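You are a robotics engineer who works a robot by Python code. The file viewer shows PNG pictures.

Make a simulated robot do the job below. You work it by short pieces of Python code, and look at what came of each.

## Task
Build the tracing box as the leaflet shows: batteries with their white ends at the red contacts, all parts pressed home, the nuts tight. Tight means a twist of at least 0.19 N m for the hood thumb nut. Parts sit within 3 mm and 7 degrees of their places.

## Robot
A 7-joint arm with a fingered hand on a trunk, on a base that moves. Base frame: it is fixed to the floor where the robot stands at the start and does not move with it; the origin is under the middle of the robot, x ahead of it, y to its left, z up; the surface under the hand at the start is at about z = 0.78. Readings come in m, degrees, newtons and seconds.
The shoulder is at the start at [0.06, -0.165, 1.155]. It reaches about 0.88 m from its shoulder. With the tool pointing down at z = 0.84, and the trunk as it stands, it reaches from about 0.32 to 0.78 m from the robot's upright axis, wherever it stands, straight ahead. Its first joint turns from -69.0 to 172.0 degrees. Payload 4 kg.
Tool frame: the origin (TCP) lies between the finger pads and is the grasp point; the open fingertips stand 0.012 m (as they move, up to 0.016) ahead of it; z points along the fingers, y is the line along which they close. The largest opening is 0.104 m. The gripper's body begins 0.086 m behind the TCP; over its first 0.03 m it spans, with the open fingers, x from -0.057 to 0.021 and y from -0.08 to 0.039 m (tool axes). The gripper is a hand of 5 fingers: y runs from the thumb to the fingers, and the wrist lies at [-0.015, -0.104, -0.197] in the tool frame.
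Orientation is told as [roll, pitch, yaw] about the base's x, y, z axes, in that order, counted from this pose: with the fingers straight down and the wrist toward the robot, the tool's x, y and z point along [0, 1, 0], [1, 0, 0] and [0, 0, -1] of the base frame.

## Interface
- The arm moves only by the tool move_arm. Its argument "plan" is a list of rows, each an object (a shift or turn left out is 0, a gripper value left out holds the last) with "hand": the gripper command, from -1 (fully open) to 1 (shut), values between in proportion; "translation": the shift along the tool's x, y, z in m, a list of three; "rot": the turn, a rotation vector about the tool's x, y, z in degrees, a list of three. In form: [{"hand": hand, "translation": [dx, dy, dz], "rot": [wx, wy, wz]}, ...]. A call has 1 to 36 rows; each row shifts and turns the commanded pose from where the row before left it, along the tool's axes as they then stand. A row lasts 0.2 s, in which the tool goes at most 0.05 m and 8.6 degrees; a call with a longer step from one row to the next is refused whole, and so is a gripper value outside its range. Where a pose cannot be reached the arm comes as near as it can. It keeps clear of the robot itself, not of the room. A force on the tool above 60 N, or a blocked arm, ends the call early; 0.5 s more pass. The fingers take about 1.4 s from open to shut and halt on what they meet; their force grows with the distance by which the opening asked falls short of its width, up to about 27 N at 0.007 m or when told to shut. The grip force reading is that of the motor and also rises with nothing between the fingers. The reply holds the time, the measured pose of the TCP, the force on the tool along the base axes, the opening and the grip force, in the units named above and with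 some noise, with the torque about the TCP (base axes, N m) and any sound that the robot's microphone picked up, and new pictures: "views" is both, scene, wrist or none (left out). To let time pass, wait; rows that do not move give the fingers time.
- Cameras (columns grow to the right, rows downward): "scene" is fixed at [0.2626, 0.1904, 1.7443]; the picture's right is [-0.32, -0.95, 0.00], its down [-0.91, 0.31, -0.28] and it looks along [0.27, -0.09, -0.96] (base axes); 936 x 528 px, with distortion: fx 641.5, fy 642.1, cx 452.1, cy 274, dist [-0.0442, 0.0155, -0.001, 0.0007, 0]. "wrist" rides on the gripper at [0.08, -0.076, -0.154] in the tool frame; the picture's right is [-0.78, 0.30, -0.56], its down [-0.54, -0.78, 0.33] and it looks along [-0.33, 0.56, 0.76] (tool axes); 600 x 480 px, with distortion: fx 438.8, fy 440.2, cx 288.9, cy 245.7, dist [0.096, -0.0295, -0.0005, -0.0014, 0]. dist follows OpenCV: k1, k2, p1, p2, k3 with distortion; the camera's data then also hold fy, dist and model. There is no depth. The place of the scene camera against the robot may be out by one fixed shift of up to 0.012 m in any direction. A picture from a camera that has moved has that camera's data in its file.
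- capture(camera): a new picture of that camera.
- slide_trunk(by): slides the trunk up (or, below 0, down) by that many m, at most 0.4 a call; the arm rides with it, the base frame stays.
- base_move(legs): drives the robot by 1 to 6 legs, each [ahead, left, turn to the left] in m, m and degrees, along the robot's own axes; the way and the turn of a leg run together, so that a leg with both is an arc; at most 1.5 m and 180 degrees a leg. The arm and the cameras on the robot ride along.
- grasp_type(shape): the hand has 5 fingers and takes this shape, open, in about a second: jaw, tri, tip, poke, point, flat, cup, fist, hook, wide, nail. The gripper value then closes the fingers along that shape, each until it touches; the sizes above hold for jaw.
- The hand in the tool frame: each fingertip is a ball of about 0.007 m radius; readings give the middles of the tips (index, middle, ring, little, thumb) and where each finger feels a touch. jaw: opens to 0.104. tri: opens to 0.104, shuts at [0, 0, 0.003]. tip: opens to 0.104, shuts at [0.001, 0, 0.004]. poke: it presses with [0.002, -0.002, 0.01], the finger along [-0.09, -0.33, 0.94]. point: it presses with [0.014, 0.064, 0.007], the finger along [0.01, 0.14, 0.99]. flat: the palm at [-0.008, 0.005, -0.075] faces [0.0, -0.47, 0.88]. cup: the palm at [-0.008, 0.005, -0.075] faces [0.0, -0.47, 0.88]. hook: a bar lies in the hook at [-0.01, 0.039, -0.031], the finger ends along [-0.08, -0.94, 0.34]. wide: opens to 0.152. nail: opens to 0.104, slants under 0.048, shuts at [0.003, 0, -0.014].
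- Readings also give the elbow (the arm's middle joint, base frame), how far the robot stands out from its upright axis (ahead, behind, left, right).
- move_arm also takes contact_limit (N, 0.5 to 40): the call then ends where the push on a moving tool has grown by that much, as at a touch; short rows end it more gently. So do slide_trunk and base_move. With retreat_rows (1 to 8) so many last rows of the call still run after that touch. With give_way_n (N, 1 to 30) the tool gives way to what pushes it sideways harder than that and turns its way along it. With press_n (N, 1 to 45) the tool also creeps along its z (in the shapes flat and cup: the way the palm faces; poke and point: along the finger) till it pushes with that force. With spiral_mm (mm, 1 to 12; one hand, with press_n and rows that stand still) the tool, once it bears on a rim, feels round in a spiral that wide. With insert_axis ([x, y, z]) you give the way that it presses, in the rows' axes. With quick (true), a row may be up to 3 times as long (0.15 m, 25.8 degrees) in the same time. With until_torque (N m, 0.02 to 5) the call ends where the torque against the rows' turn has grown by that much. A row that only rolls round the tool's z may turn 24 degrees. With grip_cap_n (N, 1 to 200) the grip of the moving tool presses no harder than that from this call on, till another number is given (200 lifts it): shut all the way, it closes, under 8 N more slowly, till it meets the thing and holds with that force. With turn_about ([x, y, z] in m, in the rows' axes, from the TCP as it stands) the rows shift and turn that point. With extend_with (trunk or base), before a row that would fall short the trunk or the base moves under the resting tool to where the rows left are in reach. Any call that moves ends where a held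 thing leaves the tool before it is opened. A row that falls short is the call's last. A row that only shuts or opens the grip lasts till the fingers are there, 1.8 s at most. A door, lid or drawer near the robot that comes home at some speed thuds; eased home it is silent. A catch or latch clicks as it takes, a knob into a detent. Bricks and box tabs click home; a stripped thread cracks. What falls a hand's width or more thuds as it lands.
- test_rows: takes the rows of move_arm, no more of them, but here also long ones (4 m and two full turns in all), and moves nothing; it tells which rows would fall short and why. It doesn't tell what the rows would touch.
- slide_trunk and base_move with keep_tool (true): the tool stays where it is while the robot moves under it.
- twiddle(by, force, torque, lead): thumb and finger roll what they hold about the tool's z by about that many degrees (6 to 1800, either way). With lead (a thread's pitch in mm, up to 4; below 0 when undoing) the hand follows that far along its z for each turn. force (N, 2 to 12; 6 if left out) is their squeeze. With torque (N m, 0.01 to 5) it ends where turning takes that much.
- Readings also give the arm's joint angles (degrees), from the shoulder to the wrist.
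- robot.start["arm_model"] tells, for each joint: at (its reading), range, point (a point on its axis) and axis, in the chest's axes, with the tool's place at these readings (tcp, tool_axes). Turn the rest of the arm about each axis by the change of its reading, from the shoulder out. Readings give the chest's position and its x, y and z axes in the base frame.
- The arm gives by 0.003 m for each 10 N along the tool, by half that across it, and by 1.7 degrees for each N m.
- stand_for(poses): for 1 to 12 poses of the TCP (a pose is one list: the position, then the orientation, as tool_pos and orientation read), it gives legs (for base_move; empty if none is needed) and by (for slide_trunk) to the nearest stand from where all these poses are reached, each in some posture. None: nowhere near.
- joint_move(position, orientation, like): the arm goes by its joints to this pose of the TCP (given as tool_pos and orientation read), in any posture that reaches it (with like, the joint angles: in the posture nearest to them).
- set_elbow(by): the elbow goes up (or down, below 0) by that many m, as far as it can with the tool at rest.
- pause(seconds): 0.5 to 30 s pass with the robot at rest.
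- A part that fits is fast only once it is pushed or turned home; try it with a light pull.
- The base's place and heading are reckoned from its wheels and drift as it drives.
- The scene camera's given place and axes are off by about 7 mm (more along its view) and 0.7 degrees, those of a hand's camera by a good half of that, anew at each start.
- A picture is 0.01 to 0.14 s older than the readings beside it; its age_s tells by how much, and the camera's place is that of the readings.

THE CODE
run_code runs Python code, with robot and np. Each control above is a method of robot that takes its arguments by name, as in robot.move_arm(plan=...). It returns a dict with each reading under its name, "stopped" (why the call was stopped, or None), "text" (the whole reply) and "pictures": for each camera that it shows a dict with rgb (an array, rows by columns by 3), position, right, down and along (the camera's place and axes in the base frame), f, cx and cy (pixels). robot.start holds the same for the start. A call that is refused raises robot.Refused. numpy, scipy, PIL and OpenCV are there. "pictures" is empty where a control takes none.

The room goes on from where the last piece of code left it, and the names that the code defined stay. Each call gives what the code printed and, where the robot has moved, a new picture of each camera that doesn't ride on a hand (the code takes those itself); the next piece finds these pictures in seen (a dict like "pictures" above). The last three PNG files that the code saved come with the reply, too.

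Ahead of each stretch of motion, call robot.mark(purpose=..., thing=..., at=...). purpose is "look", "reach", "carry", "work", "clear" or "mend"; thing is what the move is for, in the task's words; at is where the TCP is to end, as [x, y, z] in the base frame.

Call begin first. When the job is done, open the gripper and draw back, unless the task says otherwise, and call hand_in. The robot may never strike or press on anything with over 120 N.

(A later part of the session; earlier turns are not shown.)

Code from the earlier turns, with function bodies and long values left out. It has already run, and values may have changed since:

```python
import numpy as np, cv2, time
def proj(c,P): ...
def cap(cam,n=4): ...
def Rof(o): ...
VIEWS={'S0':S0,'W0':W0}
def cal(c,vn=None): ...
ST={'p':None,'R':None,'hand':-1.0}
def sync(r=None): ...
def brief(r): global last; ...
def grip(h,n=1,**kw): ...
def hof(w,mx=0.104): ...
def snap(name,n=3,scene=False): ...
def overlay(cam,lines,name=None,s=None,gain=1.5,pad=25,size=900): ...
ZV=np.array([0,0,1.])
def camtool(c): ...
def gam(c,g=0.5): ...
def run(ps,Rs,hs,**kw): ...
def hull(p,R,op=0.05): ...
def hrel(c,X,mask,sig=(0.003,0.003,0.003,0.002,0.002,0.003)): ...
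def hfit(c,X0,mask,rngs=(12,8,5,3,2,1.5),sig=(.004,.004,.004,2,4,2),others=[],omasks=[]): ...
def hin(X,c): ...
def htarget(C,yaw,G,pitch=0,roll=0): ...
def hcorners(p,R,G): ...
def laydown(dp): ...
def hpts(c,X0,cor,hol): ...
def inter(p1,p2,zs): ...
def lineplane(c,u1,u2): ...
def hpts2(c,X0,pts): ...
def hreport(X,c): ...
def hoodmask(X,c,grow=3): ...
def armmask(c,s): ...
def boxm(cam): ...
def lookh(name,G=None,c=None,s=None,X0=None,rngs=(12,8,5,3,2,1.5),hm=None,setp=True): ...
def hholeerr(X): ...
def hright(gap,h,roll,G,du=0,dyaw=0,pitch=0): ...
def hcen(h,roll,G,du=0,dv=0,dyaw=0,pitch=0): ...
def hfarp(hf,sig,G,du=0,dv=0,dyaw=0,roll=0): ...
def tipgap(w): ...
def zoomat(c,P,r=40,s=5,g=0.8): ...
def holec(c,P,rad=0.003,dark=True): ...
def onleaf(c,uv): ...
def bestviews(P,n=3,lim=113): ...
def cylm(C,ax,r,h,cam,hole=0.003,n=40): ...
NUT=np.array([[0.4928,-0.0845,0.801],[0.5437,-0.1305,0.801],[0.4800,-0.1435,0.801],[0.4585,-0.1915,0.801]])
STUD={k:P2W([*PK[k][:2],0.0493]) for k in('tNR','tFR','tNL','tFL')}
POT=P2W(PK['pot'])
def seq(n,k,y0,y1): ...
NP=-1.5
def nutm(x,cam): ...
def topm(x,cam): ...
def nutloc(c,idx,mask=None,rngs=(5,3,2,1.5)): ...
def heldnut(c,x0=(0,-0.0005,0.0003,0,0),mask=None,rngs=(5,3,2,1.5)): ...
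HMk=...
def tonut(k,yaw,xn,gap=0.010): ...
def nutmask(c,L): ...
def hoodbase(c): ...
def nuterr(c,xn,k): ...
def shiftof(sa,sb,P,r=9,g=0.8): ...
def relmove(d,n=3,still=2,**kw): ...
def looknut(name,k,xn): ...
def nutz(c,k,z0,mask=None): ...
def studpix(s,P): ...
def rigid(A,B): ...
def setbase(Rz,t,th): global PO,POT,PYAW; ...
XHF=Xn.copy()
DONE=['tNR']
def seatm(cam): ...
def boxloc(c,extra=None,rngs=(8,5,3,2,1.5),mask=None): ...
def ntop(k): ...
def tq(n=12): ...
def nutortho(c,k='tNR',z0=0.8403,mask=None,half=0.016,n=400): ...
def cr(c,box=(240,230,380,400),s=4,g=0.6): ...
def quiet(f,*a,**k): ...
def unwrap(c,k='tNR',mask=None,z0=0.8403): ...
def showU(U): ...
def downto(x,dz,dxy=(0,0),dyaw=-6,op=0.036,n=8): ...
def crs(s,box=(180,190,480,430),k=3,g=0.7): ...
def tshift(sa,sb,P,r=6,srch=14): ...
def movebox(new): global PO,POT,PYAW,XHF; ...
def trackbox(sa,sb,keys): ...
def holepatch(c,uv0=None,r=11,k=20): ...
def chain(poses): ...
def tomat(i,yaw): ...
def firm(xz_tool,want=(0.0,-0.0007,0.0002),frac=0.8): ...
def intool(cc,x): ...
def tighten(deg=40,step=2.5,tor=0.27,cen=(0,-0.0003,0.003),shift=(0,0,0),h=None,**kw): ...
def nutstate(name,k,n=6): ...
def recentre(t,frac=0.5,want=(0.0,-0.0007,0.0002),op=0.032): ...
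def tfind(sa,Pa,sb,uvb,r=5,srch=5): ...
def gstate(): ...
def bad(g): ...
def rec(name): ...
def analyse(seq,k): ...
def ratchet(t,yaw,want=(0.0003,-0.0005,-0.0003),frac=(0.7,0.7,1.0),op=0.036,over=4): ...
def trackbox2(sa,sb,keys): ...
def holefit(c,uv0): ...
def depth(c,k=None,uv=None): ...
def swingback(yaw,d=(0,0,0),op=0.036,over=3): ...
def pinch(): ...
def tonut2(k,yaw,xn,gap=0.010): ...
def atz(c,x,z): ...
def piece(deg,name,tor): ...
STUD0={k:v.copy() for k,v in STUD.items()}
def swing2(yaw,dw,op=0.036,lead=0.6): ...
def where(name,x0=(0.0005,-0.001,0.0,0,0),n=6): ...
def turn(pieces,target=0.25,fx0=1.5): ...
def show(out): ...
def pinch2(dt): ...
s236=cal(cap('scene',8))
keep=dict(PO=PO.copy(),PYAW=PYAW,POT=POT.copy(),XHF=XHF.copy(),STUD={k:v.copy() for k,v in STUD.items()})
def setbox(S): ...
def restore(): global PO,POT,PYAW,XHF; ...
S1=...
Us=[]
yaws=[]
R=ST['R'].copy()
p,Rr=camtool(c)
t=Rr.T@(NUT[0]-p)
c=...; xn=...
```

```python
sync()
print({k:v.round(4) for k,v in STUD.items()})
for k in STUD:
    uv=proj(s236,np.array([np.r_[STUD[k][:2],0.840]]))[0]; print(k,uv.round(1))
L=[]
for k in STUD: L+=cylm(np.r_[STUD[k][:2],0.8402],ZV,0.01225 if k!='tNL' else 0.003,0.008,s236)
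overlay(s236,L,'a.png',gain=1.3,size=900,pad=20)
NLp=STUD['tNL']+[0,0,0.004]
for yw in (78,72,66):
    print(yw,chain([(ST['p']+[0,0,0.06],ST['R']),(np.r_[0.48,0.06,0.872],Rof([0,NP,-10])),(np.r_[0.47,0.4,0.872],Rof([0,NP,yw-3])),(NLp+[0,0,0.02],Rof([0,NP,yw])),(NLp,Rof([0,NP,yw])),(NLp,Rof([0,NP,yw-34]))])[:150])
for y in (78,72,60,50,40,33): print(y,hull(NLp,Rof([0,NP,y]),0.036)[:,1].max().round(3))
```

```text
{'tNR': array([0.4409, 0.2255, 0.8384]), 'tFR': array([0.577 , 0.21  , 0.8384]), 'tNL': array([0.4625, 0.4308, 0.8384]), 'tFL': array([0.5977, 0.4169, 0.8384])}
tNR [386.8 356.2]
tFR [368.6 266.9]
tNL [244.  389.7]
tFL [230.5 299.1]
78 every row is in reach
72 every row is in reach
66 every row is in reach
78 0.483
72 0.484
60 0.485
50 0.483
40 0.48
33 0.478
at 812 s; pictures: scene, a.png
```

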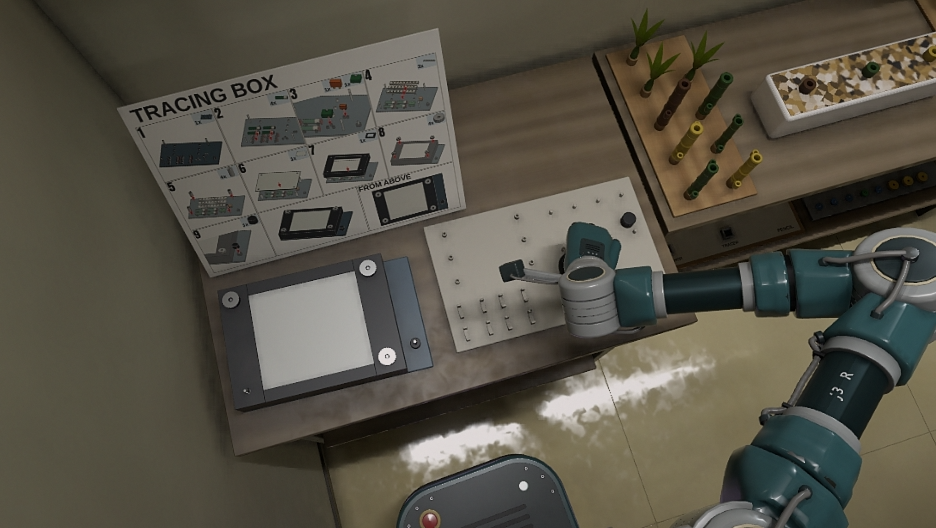

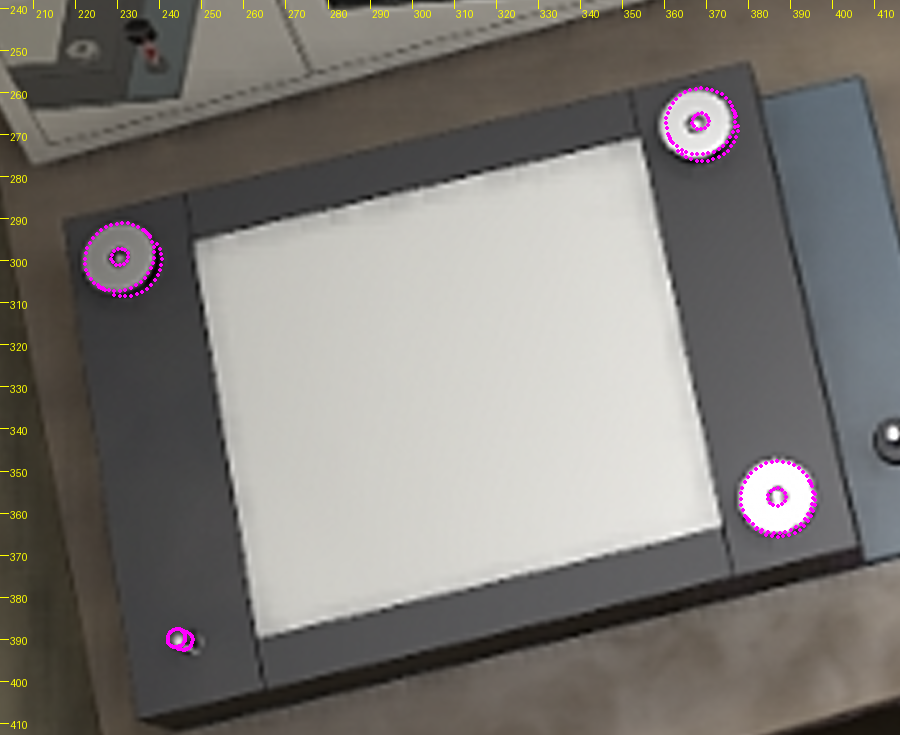

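```python
STUD['tFR'][:2]=[0.5765,0.21165]
r=tonut2('tNL',74,xn)
print(gstate())
o=looknut('w240','tNL',xn)
```

```text
time_s: 816.9 | tool_pos: [0.462, 0.4356, 0.8593] | orientation: [-0.1, -1.5, 74.0] | wrist_force: [-0.2, 0.0, -0.5] | mean force: [0.5, -0.11, -0.15] | torque: [0.03, 0.0, 0.01] | opening: 0.0161 | gripper_force: 7.7 | fingertips: [[0.0008, 0.0162, 0.0044], [-0.0078, -0.002, -0.0586], [-0.026, -0.0056, -0.0667], [-0.0365, -0.0047, -0.0705], [0.0004, -0.0184, 0.0044]] | touch: [[0.0003, 0.0106, 0.0042], -, -, -, [0.0003, -0.0125, 0.0036]] | joint angles: [91.6, -1.8, -110.0, 93.5, -112.4, 35.5, -144.6] | elbow: [0.4479, 0.0251, 1.1621] | joints allow a turn about the tool's z of: [100.0, -10.0]
   err mm [-0.5  3.4 -1.8] deg [-0.03 -0.1  -0.  ]
{'D': 34.6, 'xi': np.float64(0.8), 'xt': np.float64(0.4), 'F': array([ 0.2, -0.1,  0.5]), 'T': 0.01, 'G': 7.7, 'yaw': 74.0, 't': 816.9, 'stopped': None}
mount [ 0.0797 -0.076  -0.1528] [-0.11  0.06  0.07]
nut top in tool mm [ 0.4 -1.9  0.4] tilt in tool [0.4 1.7] axis world [ 1.2 -1.5]
epnp n 37 med 0.16 mm [-0.5  1.3  1.5] deg [0.02 0.05 0.06] {}
tool [0.4621 0.4363 0.8593] [0.462, 0.4356, 0.8593]
nut bottom - stud top mm [-1.2  4.1  8. ]
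at 817 s; pictures: scene, a.png
```

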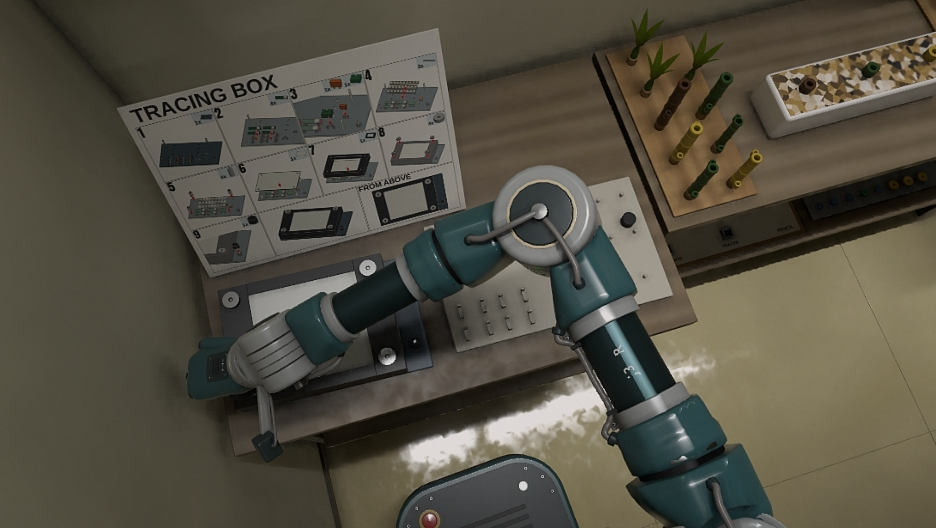

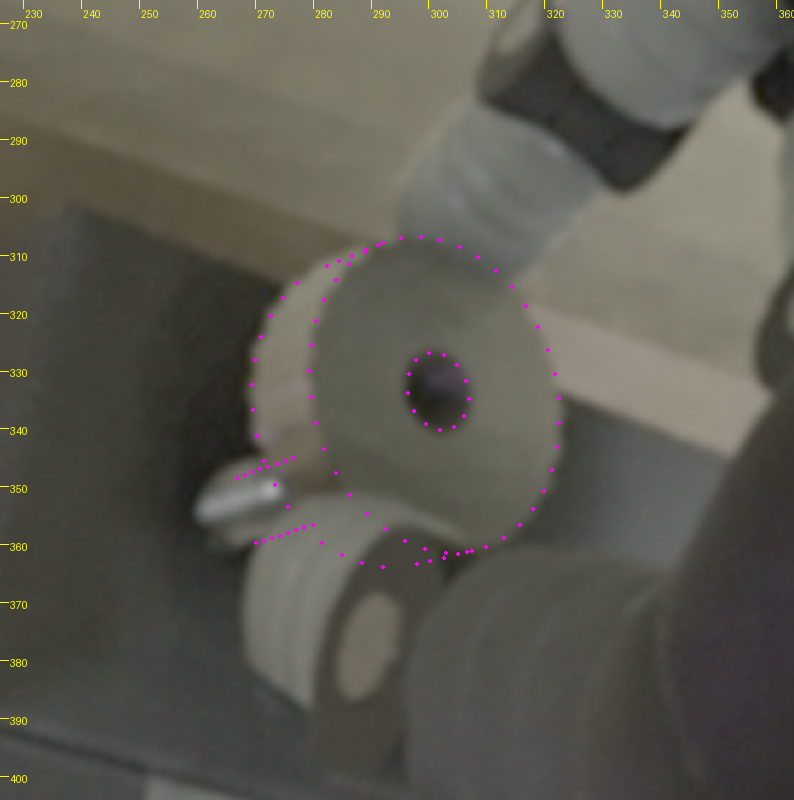

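```python
r=relmove([0.0007,-0.0017,-0.0045],n=2,still=2,contact_limit=2.5)
o=looknut('w241','tNL',xn)
```

```text
time_s: 817.8 | tool_pos: [0.4621, 0.4317, 0.8554] | orientation: [-0.2, -1.5, 74.0] | wrist_force: [-0.7, 1.0, -0.8] | mean force: [-0.05, -0.14, -0.07] | torque: [-0.02, 0.01, 0.02] | opening: 0.0161 | gripper_force: 7.4 | fingertips: [[0.0008, 0.0162, 0.0044], [-0.0078, -0.002, -0.0586], [-0.026, -0.0056, -0.0667], [-0.0365, -0.0047, -0.0705], [0.0004, -0.0184, 0.0044]] | touch: [[0.0006, 0.0114, 0.0038], -, -, -, [0.0002, -0.0138, 0.0038]] | joint angles: [91.2, -1.3, -110.3, 93.8, -113.3, 35.3, -144.3] | elbow: [0.45, 0.0202, 1.1615] | joints allow a turn about the tool's z of: [100.0, -10.0]
   err mm [-0.6 -2.2  0.6] deg [-0.03 -0.1  -0.  ]
mount [ 0.0792 -0.076  -0.1542] [ 0.13 -0.06  0.02]
nut top in tool mm [ 0.5 -2.   0.1] tilt in tool [-0.7  1.5] axis world [ 0.7 -2.6]
epnp n 35 med 0.13 mm [-0.5  1.1 -0.4] deg [ 0.04  0.09 -0.09] {}
tool [0.4622 0.4328 0.8549] [0.4621, 0.4317, 0.8554]
nut bottom - stud top mm [-1.1  0.7  3.7]
at 818 s; pictures: scene, a.png
```

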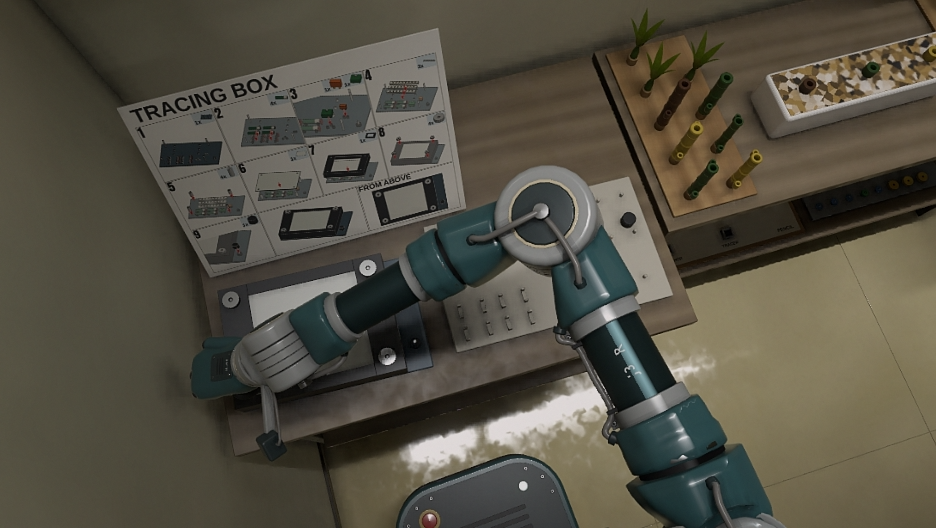

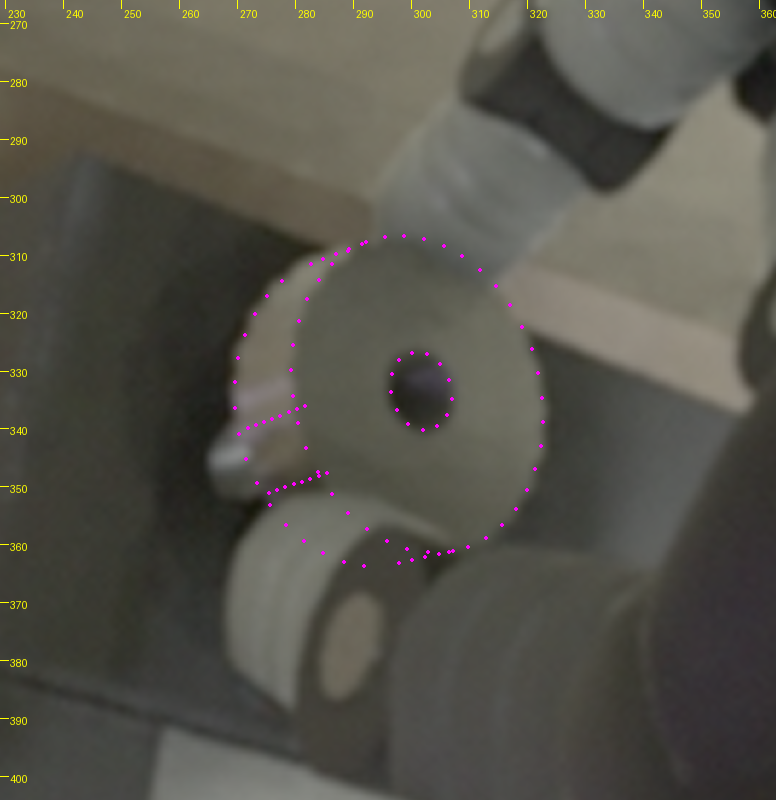

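```python
sync(); pa,Ra=ST['p'].copy(),ST['R'].copy()
dxy=np.array([0.001,-0.0002,0])
zs=[0.001,0.003,0.0055,0.008,0.0105,0.0115]
r=run([pa+dxy-[0,0,z] for z in zs],[Ra]*len(zs),[None]*len(zs),contact_limit=2.5)
print(gstate())
o=looknut('w242','tNL',xn)
```

```text
time_s: 819.7 | tool_pos: [0.4626, 0.4301, 0.8464] | orientation: [-0.1, -1.5, 74.0] | wrist_force: [-2.7, 0.5, 1.4] | torque: [-0.02, 0.0, 0.0] | opening: 0.0153 | gripper_force: 7.2 | fingertips: [[0.0003, 0.014, 0.0047], [-0.0078, -0.002, -0.0586], [-0.0256, -0.0035, -0.0661], [-0.0365, -0.0047, -0.0705], [0.002, -0.0159, 0.0021]] | touch: [[0.0011, 0.0112, 0.0038], -, -, -, [0.0024, -0.0136, 0.0032]] | joint angles: [90.2, -1.3, -110.9, 93.2, -114.1, 34.6, -144.4] | elbow: [0.4475, 0.0224, 1.1538] | joints allow a turn about the tool's z of: [100.0, -10.0] | stopped in row 6: the force on the tool changed by as much as was asked; the commanded pose now lies on the row's line, as far along as the tool got
   err mm [-0.5 -1.4  2.5] deg [0.03 0.1  0.  ]
{'D': 29.9, 'xi': np.float64(0.3), 'xt': np.float64(2.0), 'F': array([ 2.7, -0.2, -1.4]), 'T': 0.0, 'G': 7.2, 'yaw': 74.0, 't': 819.7, 'stopped': "stopped in row 6: the force on the tool changed by as much as was asked; the commanded pose now lies on the row's line, as far along as the tool got"}
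mount [ 0.0793 -0.0758 -0.154 ] [-0.03 -0.01 -0.08]
nut top in tool mm [ 1.6 -1.4 -0.2] tilt in tool [ 1.7 -0.3] axis world [-0.4  0.4]
epnp n 30 med 0.15 mm [-0.2  2.3 -0.9] deg [ 0.03  0.1  -0.16] {}
tool [0.4631 0.4321 0.8451] [0.4626, 0.4301, 0.8464]
nut bottom - stud top mm [-0.7  0.7 -6. ]
at 820 s; pictures: scene, a.png
```

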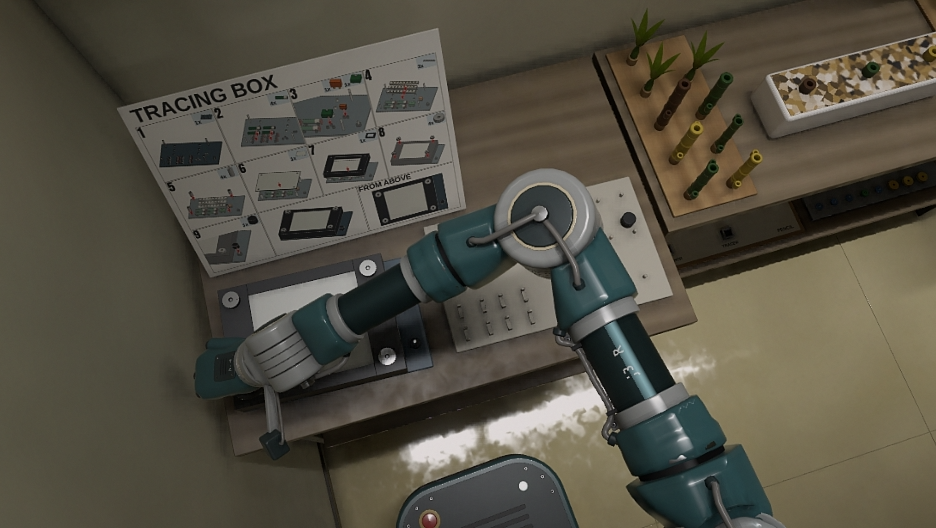

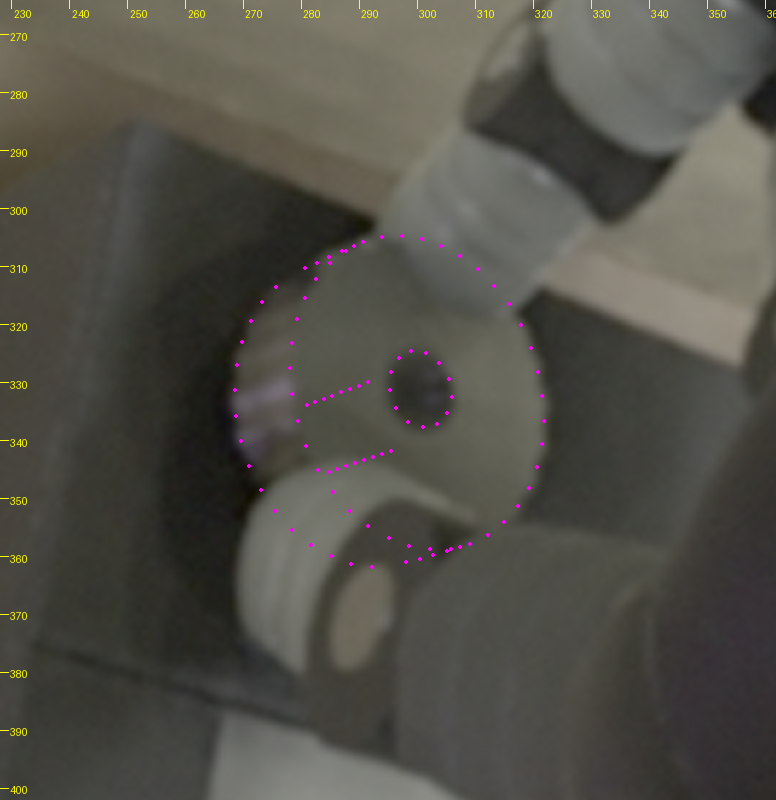

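```python
DONE.append('tNL')
robot.mark(purpose='work',thing='thumb nut',at=[float(v) for v in STUD['tNL']+[0,0,0.003]])
r=robot.twiddle(by=720,force=6,lead=1.2,torque=0.05)
brief(r); sync(r)
c=cal(snap('w243',n=6)); x,L=heldnut(c); cc,xx=nutz(c,'tNL',0.8415,mask=HMk)
```

```text
time_s: 853.8 | tool_pos: [0.4645, 0.4292, 0.8433] | orientation: [0.0, -1.1, 74.0] | wrist_force: [-0.3, 0.5, -0.3] | torque: [-0.02, 0.01, 0.02] | opening: 0.0238 | gripper_force: 0.1 | fingertips: [[0.0041, 0.0185, 0.0039], [-0.0077, -0.0027, -0.0517], [-0.0264, -0.0043, -0.0587], [-0.0358, -0.0057, -0.0656], [-0.0011, -0.0207, 0.0023]] | touch: [[0.0042, 0.0131, 0.0041], -, -, -, -] | joint angles: [90.2, -1.4, -111.1, 92.8, -113.3, 34.6, -145.2] | elbow: [0.4475, 0.0224, 1.1538] | fingers rolled: 718.0 | strokes: 17
mount [ 0.0801 -0.075  -0.1545] [ 0.03 -0.03  0.06]
nut top in tool mm [ 3.5 -1.  -0.2] tilt in tool [-0.8 -0.3] axis world [-0.8 -1.7]
epnp n 30 med 0.14 mm [ 0.1  0.8 -0.4] deg [ 0.02  0.06 -0.1 ] {}
tool [0.4646 0.4308 0.843 ] [0.4645, 0.4292, 0.8433]
nut top over hood mm 13.29 xy [-0.3  0.3] in tool [ 2.4 -0.4  1.5]
at 854 s; pictures: scene, a.png
```

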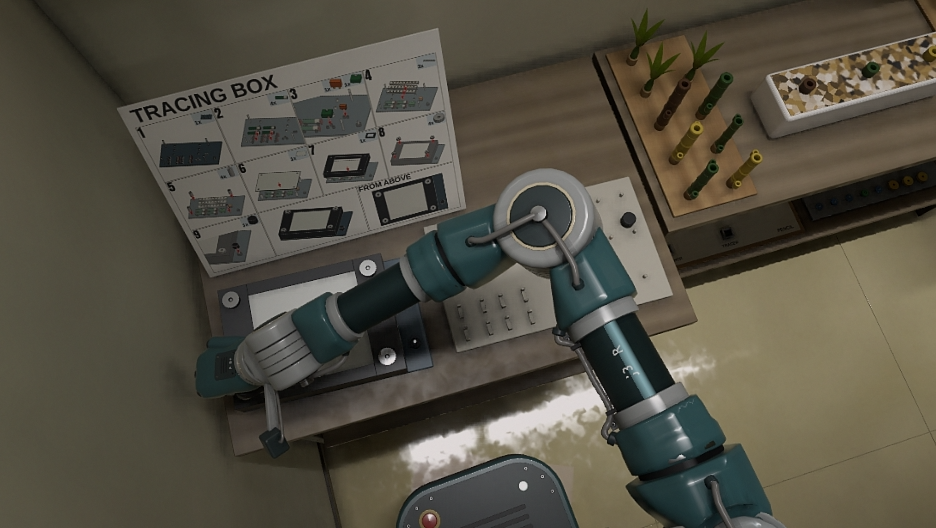

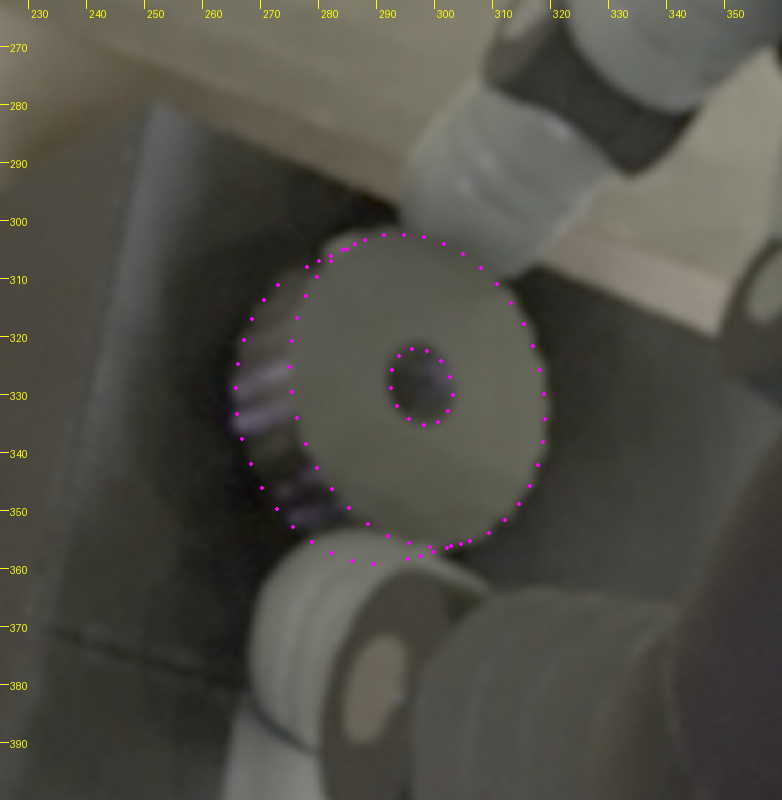

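```python
sync(); R=ST['R'].copy()
r=quiet(relmove,R@np.array([0.0013,-0.0002,0.0]),n=1,still=1); print(last['tool_pos'],gstate())
c=cal(snap('w244',n=4)); cc,xx=nutz(c,'tNL',0.8415,mask=HMk); t=intool(cc,xx)
if abs(t[0])<0.0018:
    r=robot.twiddle(by=480,force=8,lead=0.8,torque=0.05)
    brief(r); sync(r)
    c=cal(snap('w245',n=6)); cc,xx=nutz(c,'tNL',0.8402,mask=HMk); t=where('w245b')
```

```text
[0.4638, 0.4294, 0.8434] {'D': 40.0, 'xi': np.float64(1.0), 'xt': np.float64(-1.1), 'F': array([-0.3, -1. ,  0.8]), 'T': 0.01, 'G': 0.2, 'yaw': 74.0, 't': 854.9, 'stopped': None}
mount [ 0.0804 -0.0747 -0.1535] [ 0.08  0.1  -0.08]
epnp n 30 med 0.23 mm [ 0.1  0.5 -0.3] deg [ 0.03  0.1  -0.22] {}
tool [0.4641 0.4313 0.8426] [0.4638, 0.4294, 0.8434]
nut top over hood mm 13.37 xy [-0.3  0.5] in tool [ 1.9 -0.6  0.9]
at 855 s; pictures: scene, a.png
```

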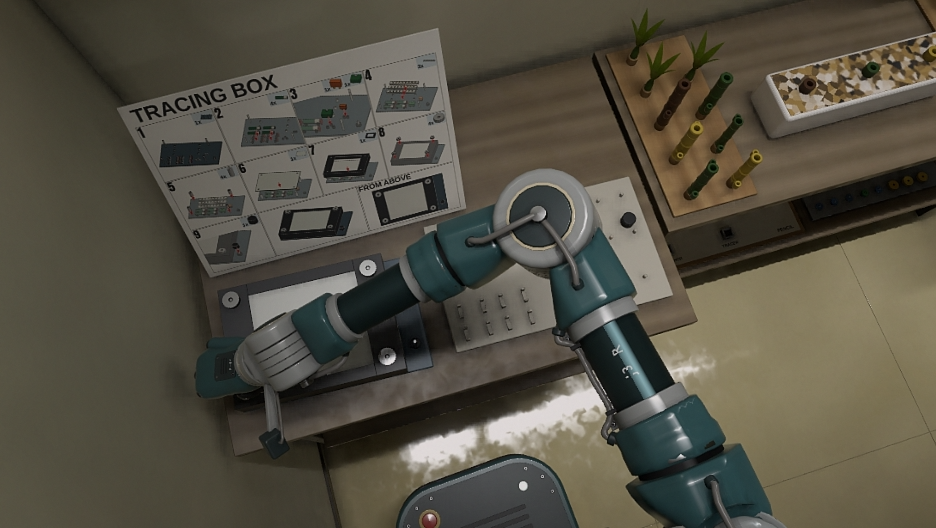

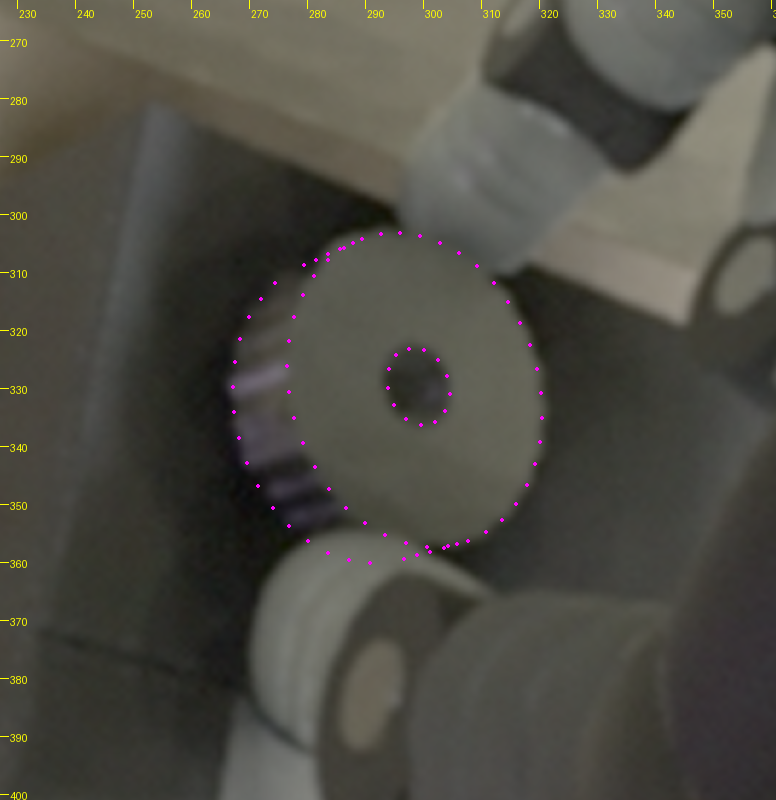

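```python
sync(); R=ST['R'].copy()
r=quiet(relmove,R@np.array([0.0014,-0.0002,0.0]),n=1,still=1); print(last['tool_pos'],gstate())
c=cal(snap('w244b',n=4)); cc,xx=nutz(c,'tNL',0.8415,mask=HMk); t=intool(cc,xx)
if abs(t[0])<0.0018:
    r=robot.twiddle(by=520,force=8,lead=0.8,torque=0.05)
    brief(r); sync(r)
    c=cal(snap('w245',n=6)); cc,xx=nutz(c,'tNL',0.8402,mask=HMk); t=where('w245b')
```

```text
[0.4618, 0.4301, 0.8445] {'D': 40.0, 'xi': np.float64(1.0), 'xt': np.float64(-1.1), 'F': array([-0.5, -0.7, -0.1]), 'T': -0.02, 'G': 0.0, 'yaw': 74.0, 't': 855.4, 'stopped': None}
mount [ 0.0804 -0.0749 -0.1522] [0.06 0.08 0.07]
epnp n 29 med 0.14 mm [0.4 0.7 0.4] deg [ 0.02  0.07 -0.13] {}
tool [0.4623 0.432  0.8429] [0.4618, 0.4301, 0.8445]
nut top over hood mm 13.48 xy [-0.3  0.5] in tool [-0.  -0.7  1.2]
time_s: 875.7 | tool_pos: [0.461, 0.4307, 0.8439] | orientation: [0.0, -1.1, 74.0] | wrist_force: [-0.3, 0.4, -0.2] | mean force: [-0.28, 0.02, 0.2] | torque: [0.01, 0.01, 0.0] | opening: 0.0244 | gripper_force: 0.0 | fingertips: [[-0.0005, 0.0205, 0.0052], [-0.0085, -0.0024, -0.0493], [-0.0249, -0.008, -0.0563], [-0.035, -0.0082, -0.0625], [0.0012, -0.0225, 0.003]] | joint angles: [90.0, -1.6, -111.1, 93.2, -114.1, 34.9, -144.3] | elbow: [0.4483, 0.0219, 1.1529] | fingers rolled: 394.0 | strokes: 9 | stopped: the twist at the wrist rose to the torque asked for
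mount [ 0.08   -0.0758 -0.1528] [ 0.07  0.02 -0.06]
epnp n 28 med 0.14 mm [0.4 1.  0. ] deg [ 0.03  0.09 -0.2 ] {}
tool [0.4616 0.4319 0.8425] [0.461, 0.4307, 0.8439]
nut top over hood mm 11.81 xy [-0.3  0.4] in tool [-0.8 -0.6  2.4]
free [ 0.7 -1.6  0. ] z read 3.7 cam 2.3 -> nut in tool [-1.  -0.1  3. ]
at 876 s; pictures: scene, a.png
```

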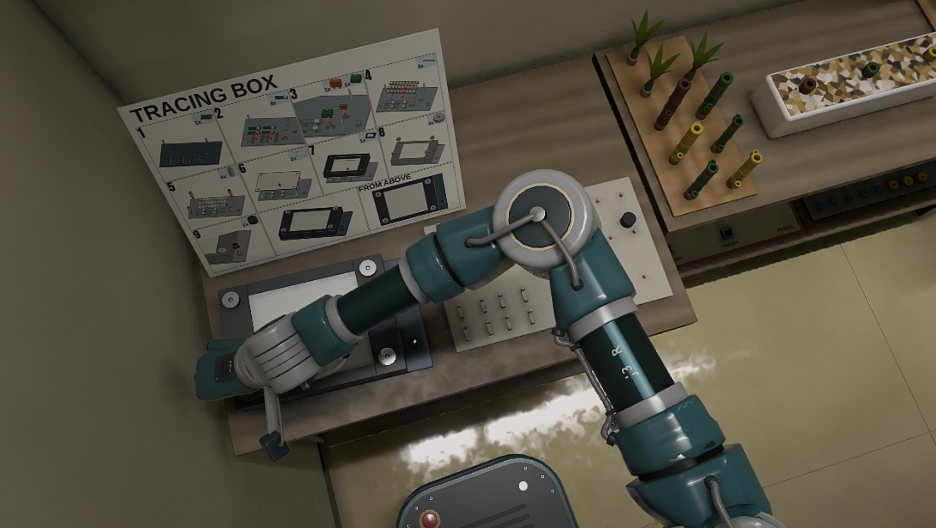

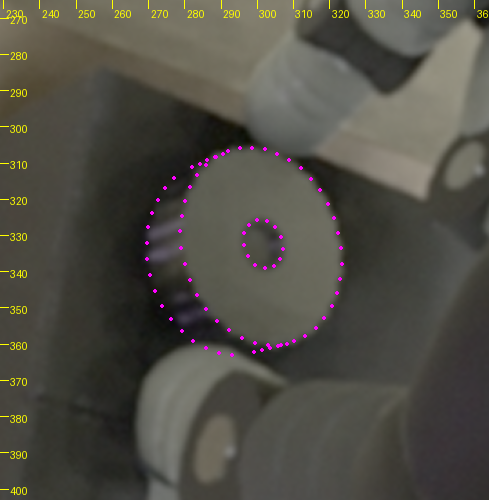

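```python
sync(); R=ST['R'].copy()
r=quiet(relmove,R@np.array([-0.0004,-0.0003,0.0016]),n=1,still=1); print(last['tool_pos'],gstate())
c=cal(snap('w246',n=4)); cc,xx=nutz(c,'tNL',0.8402,mask=HMk); t=intool(cc,xx); t2=where('w246b')
s246=cal(cap('scene',8))
if abs(t[0])<0.0012 and t[2]<0.0022:
    r=robot.twiddle(by=160,force=12)
    brief(r); sync(r)
    c=cal(snap('w247',n=6)); cc,xx=nutz(c,'tNL',0.8402,mask=HMk); t=where('w247b')
    print(trackbox2(s246,cal(cap('scene',8)),['tFR','tFL']))
```

```text
[0.4602, 0.431, 0.8408] {'D': 44.1, 'xi': np.float64(-0.6), 'xt': np.float64(0.3), 'F': array([-0.4,  0.1, -1.1]), 'T': -0.03, 'G': 0.0, 'yaw': 74.0, 't': 876.3, 'stopped': None}
mount [ 0.0787 -0.0757 -0.1539] [-0.03 -0.    0.01]
epnp n 27 med 0.13 mm [ 0.1  1.5 -0.2] deg [ 0.02  0.07 -0.13] {}
tool [0.4617 0.4321 0.8401] [0.4602, 0.431, 0.8408]
nut top over hood mm 11.91 xy [-0.3  0.4] in tool [-0.8 -0.7 -0.1]
free [-0.1 -1.  -0.8] z read 0.6 cam 0.2 -> nut in tool [-0.8 -0.4  0.4]
time_s: 883.6 | tool_pos: [0.4602, 0.4306, 0.8405] | orientation: [0.0, -1.1, 74.0] | wrist_force: [0.3, -0.9, 0.4] | mean force: [-0.26, -0.14, 0.23] | torque: [-0.01, -0.02, 0.0] | opening: 0.0287 | gripper_force: 0.2 | fingertips: [[0.0017, 0.0219, 0.004], [-0.0089, -0.0029, -0.0507], [-0.0252, -0.0055, -0.0585], [-0.036, -0.0071, -0.0643], [0.0012, -0.02, 0.003]] | joint angles: [89.8, -1.6, -111.2, 93.1, -114.4, 34.8, -144.2] | elbow: [0.4473, 0.0219, 1.1516] | fingers rolled: 56.0 | strokes: 2 | stopped: it turns too hard, or the strokes slip, at about 0.14 N m
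mount [ 0.0789 -0.0757 -0.1538] [-0.04  0.03  0.01]
epnp n 27 med 0.13 mm [ 0.1  1.6 -0.2] deg [ 0.02  0.07 -0.13] {}
tool [0.4616 0.4318 0.8398] [0.4602, 0.4306, 0.8405]
nut top over hood mm 11.83 xy [-0.3  0.4] in tool [-0.7 -0.4 -0.3]
free [-0.  -0.8 -1.2] z read 0.3 cam -0.2 -> nut in tool [-0.8 -0.1  0.1]
tFR [-0. -0.  0.] 1.0
tFL [-0. -0.  0.] 1.0
{'tFR': array([0.5765    , 0.21165   , 0.83837245]), 'tFL': array([0.59765371, 0.4169468 , 0.83837245])}
at 884 s; pictures: scene, a.png
```

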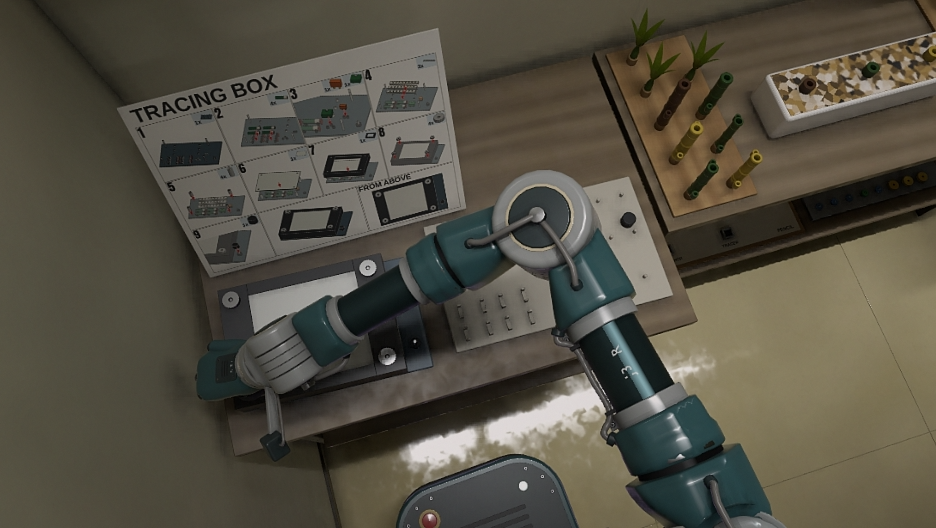

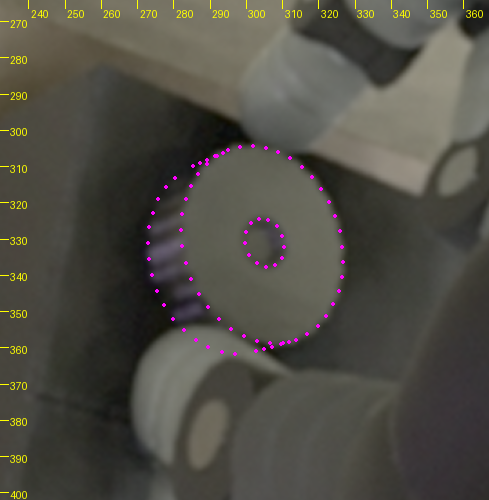

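```python
sync(); R=ST['R'].copy()
r=swing2(79,R@np.array([-0.0005,-0.0002,0])+[0,0,0.0011])
t2=where('w248'); c=cal(VIEWS['w248']); cc,xx=nutz(c,'tNL',0.8402,mask=HMk)
```

```text
time_s: 884.5 | tool_pos: [0.4617, 0.4294, 0.842] | orientation: [0.1, -1.7, 79.0] | wrist_force: [0.4, 0.2, 0.2] | torque: [0.02, 0.01, 0.01] | opening: 0.0359 | gripper_force: 0.1 | fingertips: [[0.0, 0.0244, 0.004], [-0.0095, -0.0042, -0.0471], [-0.0243, -0.0068, -0.0552], [-0.0358, -0.0078, -0.0626], [0.0001, -0.0258, 0.0024]] | joint angles: [90.5, -1.3, -111.9, 92.1, -107.8, 31.4, -153.8] | elbow: [0.4505, 0.0235, 1.1549] | joints allow a turn about the tool's z of: [110.0, 0.0]
   err mm [ 1.1 -0.9  0.4] deg [0.22 0.06 0.  ]
free [ 0.3 -0.9  0.3] z read 1.8 cam 1.9 -> nut in tool [-0.6 -0.1  1.8]
epnp n 27 med 0.00 mm [-1.3  2.   2.3] deg [ 0.01  0.01 -0.07] {}
tool [0.4598 0.4303 0.8444] [0.4617, 0.4294, 0.842]
nut top over hood mm 11.61 xy [-0.3  0.1] in tool [-2.2  0.9  4.5]
at 885 s; pictures: scene, a.png
```

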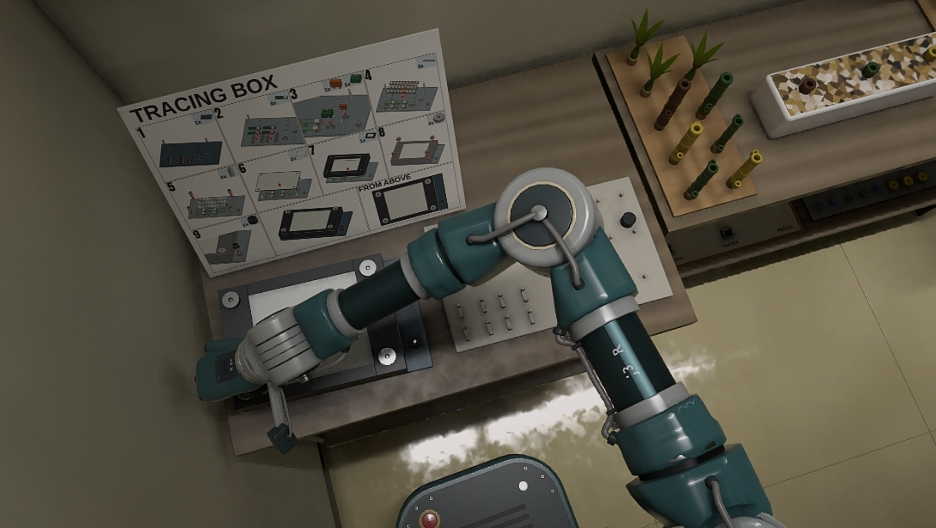

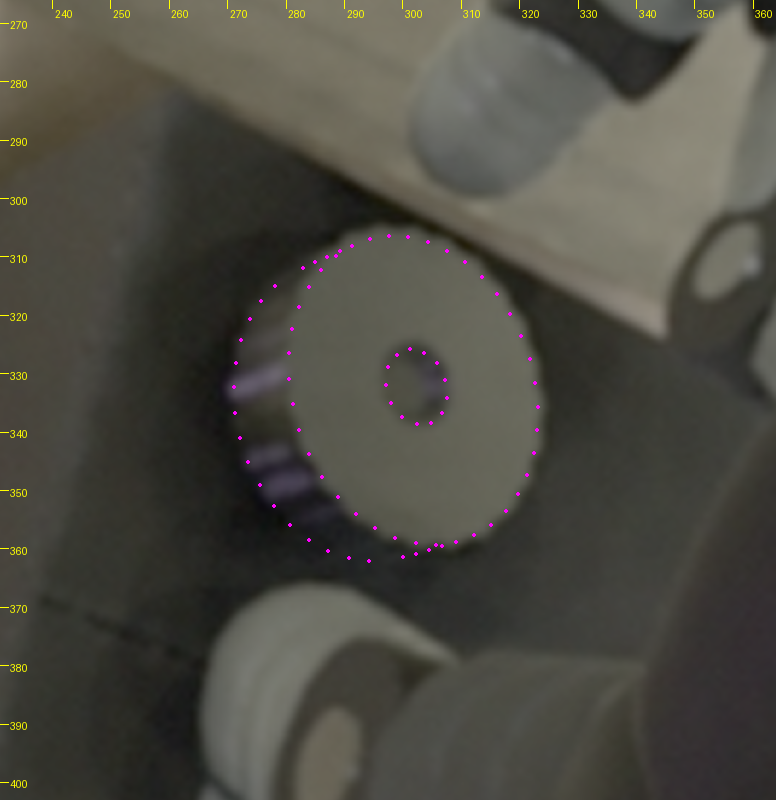

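```python
g=pinch(); print(g)
if g is not None and not bad(g):
    out=turn([14,7,7,3.5],target=0.245); 
    quiet(grip,hof(0.036),1) if gstate()['D']>20 else print('collapsed'); show(out); print(gstate())
    t=where('w249')
```

```text
{'D': 31.1, 'xi': np.float64(0.4), 'xt': np.float64(0.0), 'F': array([-0.8,  1.8,  0.5]), 'T': 0.01, 'G': 27.1, 'yaw': 78.9, 't': 886.9, 'stopped': None}
[0.4597, 0.4304, 0.8419] yaw 65.3 T 0.07 F [ 2.   2.5 -1.7] D 32.3 xi 0.4 xt -3.9 887.9 None
[0.46, 0.4308, 0.8421] yaw 58.4 T 0.18 F [ 4.   3.6 -0.2] D 31.8 xi 0.5 xt -3.1 888.9 None
[0.4603, 0.4314, 0.8417] yaw 51.3 T 0.18 F [ 2.   1.4 -2. ] D 32.0 xi 0.5 xt -2.0 889.8 None
[0.4621, 0.4286, 0.8409] yaw 47.7 T 0.2 F [ 1.2  2.3 -2.7] D 32.1 xi 0.5 xt 0.7 890.4 None
{'D': 51.6, 'xi': np.float64(-0.6), 'xt': np.float64(-0.2), 'F': array([-0.3, -0.1, -2.5]), 'T': -0.01, 'G': 0.1, 'yaw': 47.5, 't': 892.0, 'stopped': None}
free [ 1.6  0.6 -0.6] z read 0.8 cam -0.1 -> nut in tool [1.  1.1 0.4]
at 892 s; pictures: scene, a.png
```

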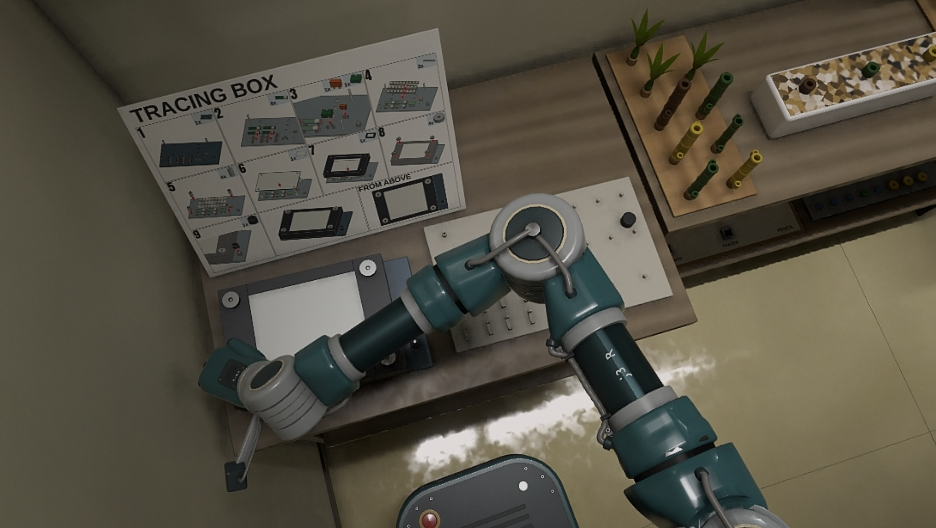

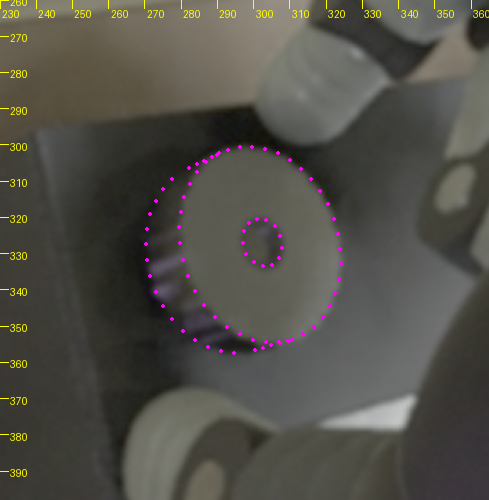

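```python
sync(); R=Rof([0,NP,65])
r=swing2(79,R@np.array([0.0006,0.0002,0])+[0,0,0.0016])
t=where('w250')
```

```text
time_s: 893.5 | tool_pos: [0.4626, 0.4289, 0.8419] | orientation: [-0.3, -1.2, 79.0] | wrist_force: [0.4, 1.0, 0.0] | torque: [-0.03, 0.01, -0.02] | opening: 0.0366 | gripper_force: 0.0 | fingertips: [[0.0002, 0.0246, 0.0042], [-0.0078, -0.0044, -0.0464], [-0.0248, -0.007, -0.0566], [-0.036, -0.0078, -0.0618], [-0.0002, -0.0255, 0.0027]] | joint angles: [86.1, -0.2, -107.6, 91.6, -110.0, 36.3, -156.6] | elbow: [0.4468, 0.0142, 1.1344] | joints allow a turn about the tool's z of: [110.0, 0.0]
   err mm [ 1.2  1.1 -0.7] deg [-0.35 -0.24 -0.01]
free [ 1.6 -0.1 -0.3] z read 1.7 cam 2.0 -> nut in tool [0.4 1.  1.9]
at 894 s; pictures: scene, a.png
```

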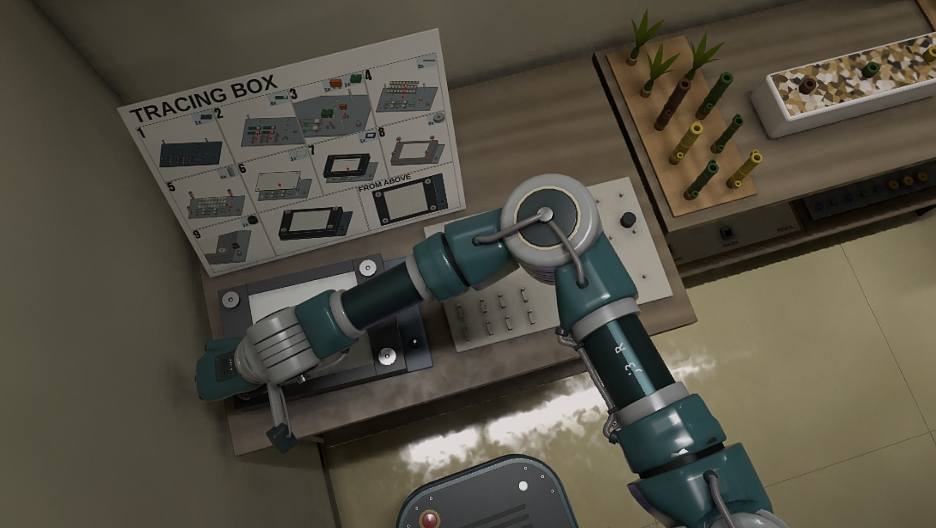

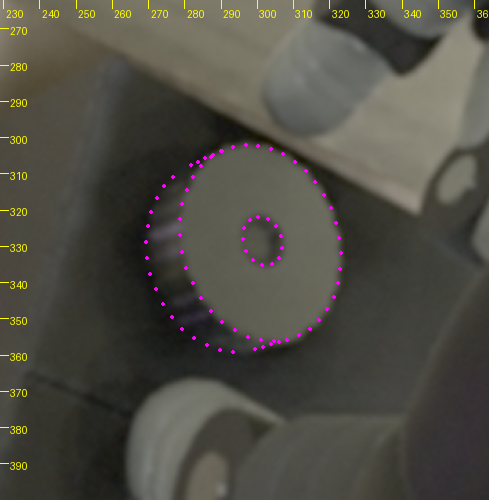

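```python
g=pinch(); print(g)
if g is not None and not bad(g):
    out=turn([14,7,7,3.5],target=0.245); 
    quiet(grip,hof(0.036),1) if gstate()['D']>20 else print('collapsed'); show(out); print(gstate())
    t=where('w251')
Us=[]
for nme in ['w245','w247','w249','w250','w251']:
    try: Us.append(unwrap(cal(VIEWS[nme]),'tNL',mask=HMk))
    except Exception as e: print(nme,e)
showU(Us)
```

```text
{'D': 33.1, 'xi': np.float64(-0.3), 'xt': np.float64(-0.2), 'F': array([-0.2, -1.7, -0. ]), 'T': -0.01, 'G': 27.1, 'yaw': 78.7, 't': 896.0, 'stopped': None}
[0.461, 0.4297, 0.8411] yaw 65.1 T 0.13 F [ 1.  -1.7 -0.9] D 32.1 xi 1.2 xt -2.8 897.4 None
[0.4608, 0.43, 0.8411] yaw 58.4 T 0.23 F [-0.1 -0.4 -0.8] D 32.5 xi 1.2 xt -3.9 898.2 None
[0.4614, 0.4299, 0.8409] yaw 51.2 T 0.23 F [-0.3 -1.7 -3.1] D 33.6 xi 1.2 xt -2.6 899.1 None
[0.4614, 0.4297, 0.8407] yaw 47.8 T 0.22 F [-1.1  3.  -4.4] D 32.5 xi -0.1 xt -0.3 899.7 None
{'D': 50.9, 'xi': np.float64(0.1), 'xt': np.float64(0.0), 'F': array([-1. ,  0.1,  0.6]), 'T': -0.01, 'G': 0.1, 'yaw': 47.8, 't': 901.7, 'stopped': None}
free [-0.2  0.3 -0.7] z read 0.6 cam -0.4 -> nut in tool [-0.7  0.7  0.1]
phase 10.478125649616084 amp 0.02351496958304829 [0.46216766 0.43117112 0.84008856]
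phase 9.066901877982133 amp 0.023368593991457024 [0.46216692 0.4312103  0.8401139 ]
phase 4.773051251522538 amp 0.022392844961616927 [0.46238003 0.43128606 0.83980003]
phase 5.330052642970968 amp 0.017276676051705804 [0.46230768 0.4308721  0.84002899]
phase 14.059728204621724 amp 0.02211783119909379 [0.46238673 0.43126477 0.83970239]
at 902 s; pictures: scene, a.png, o.png
```

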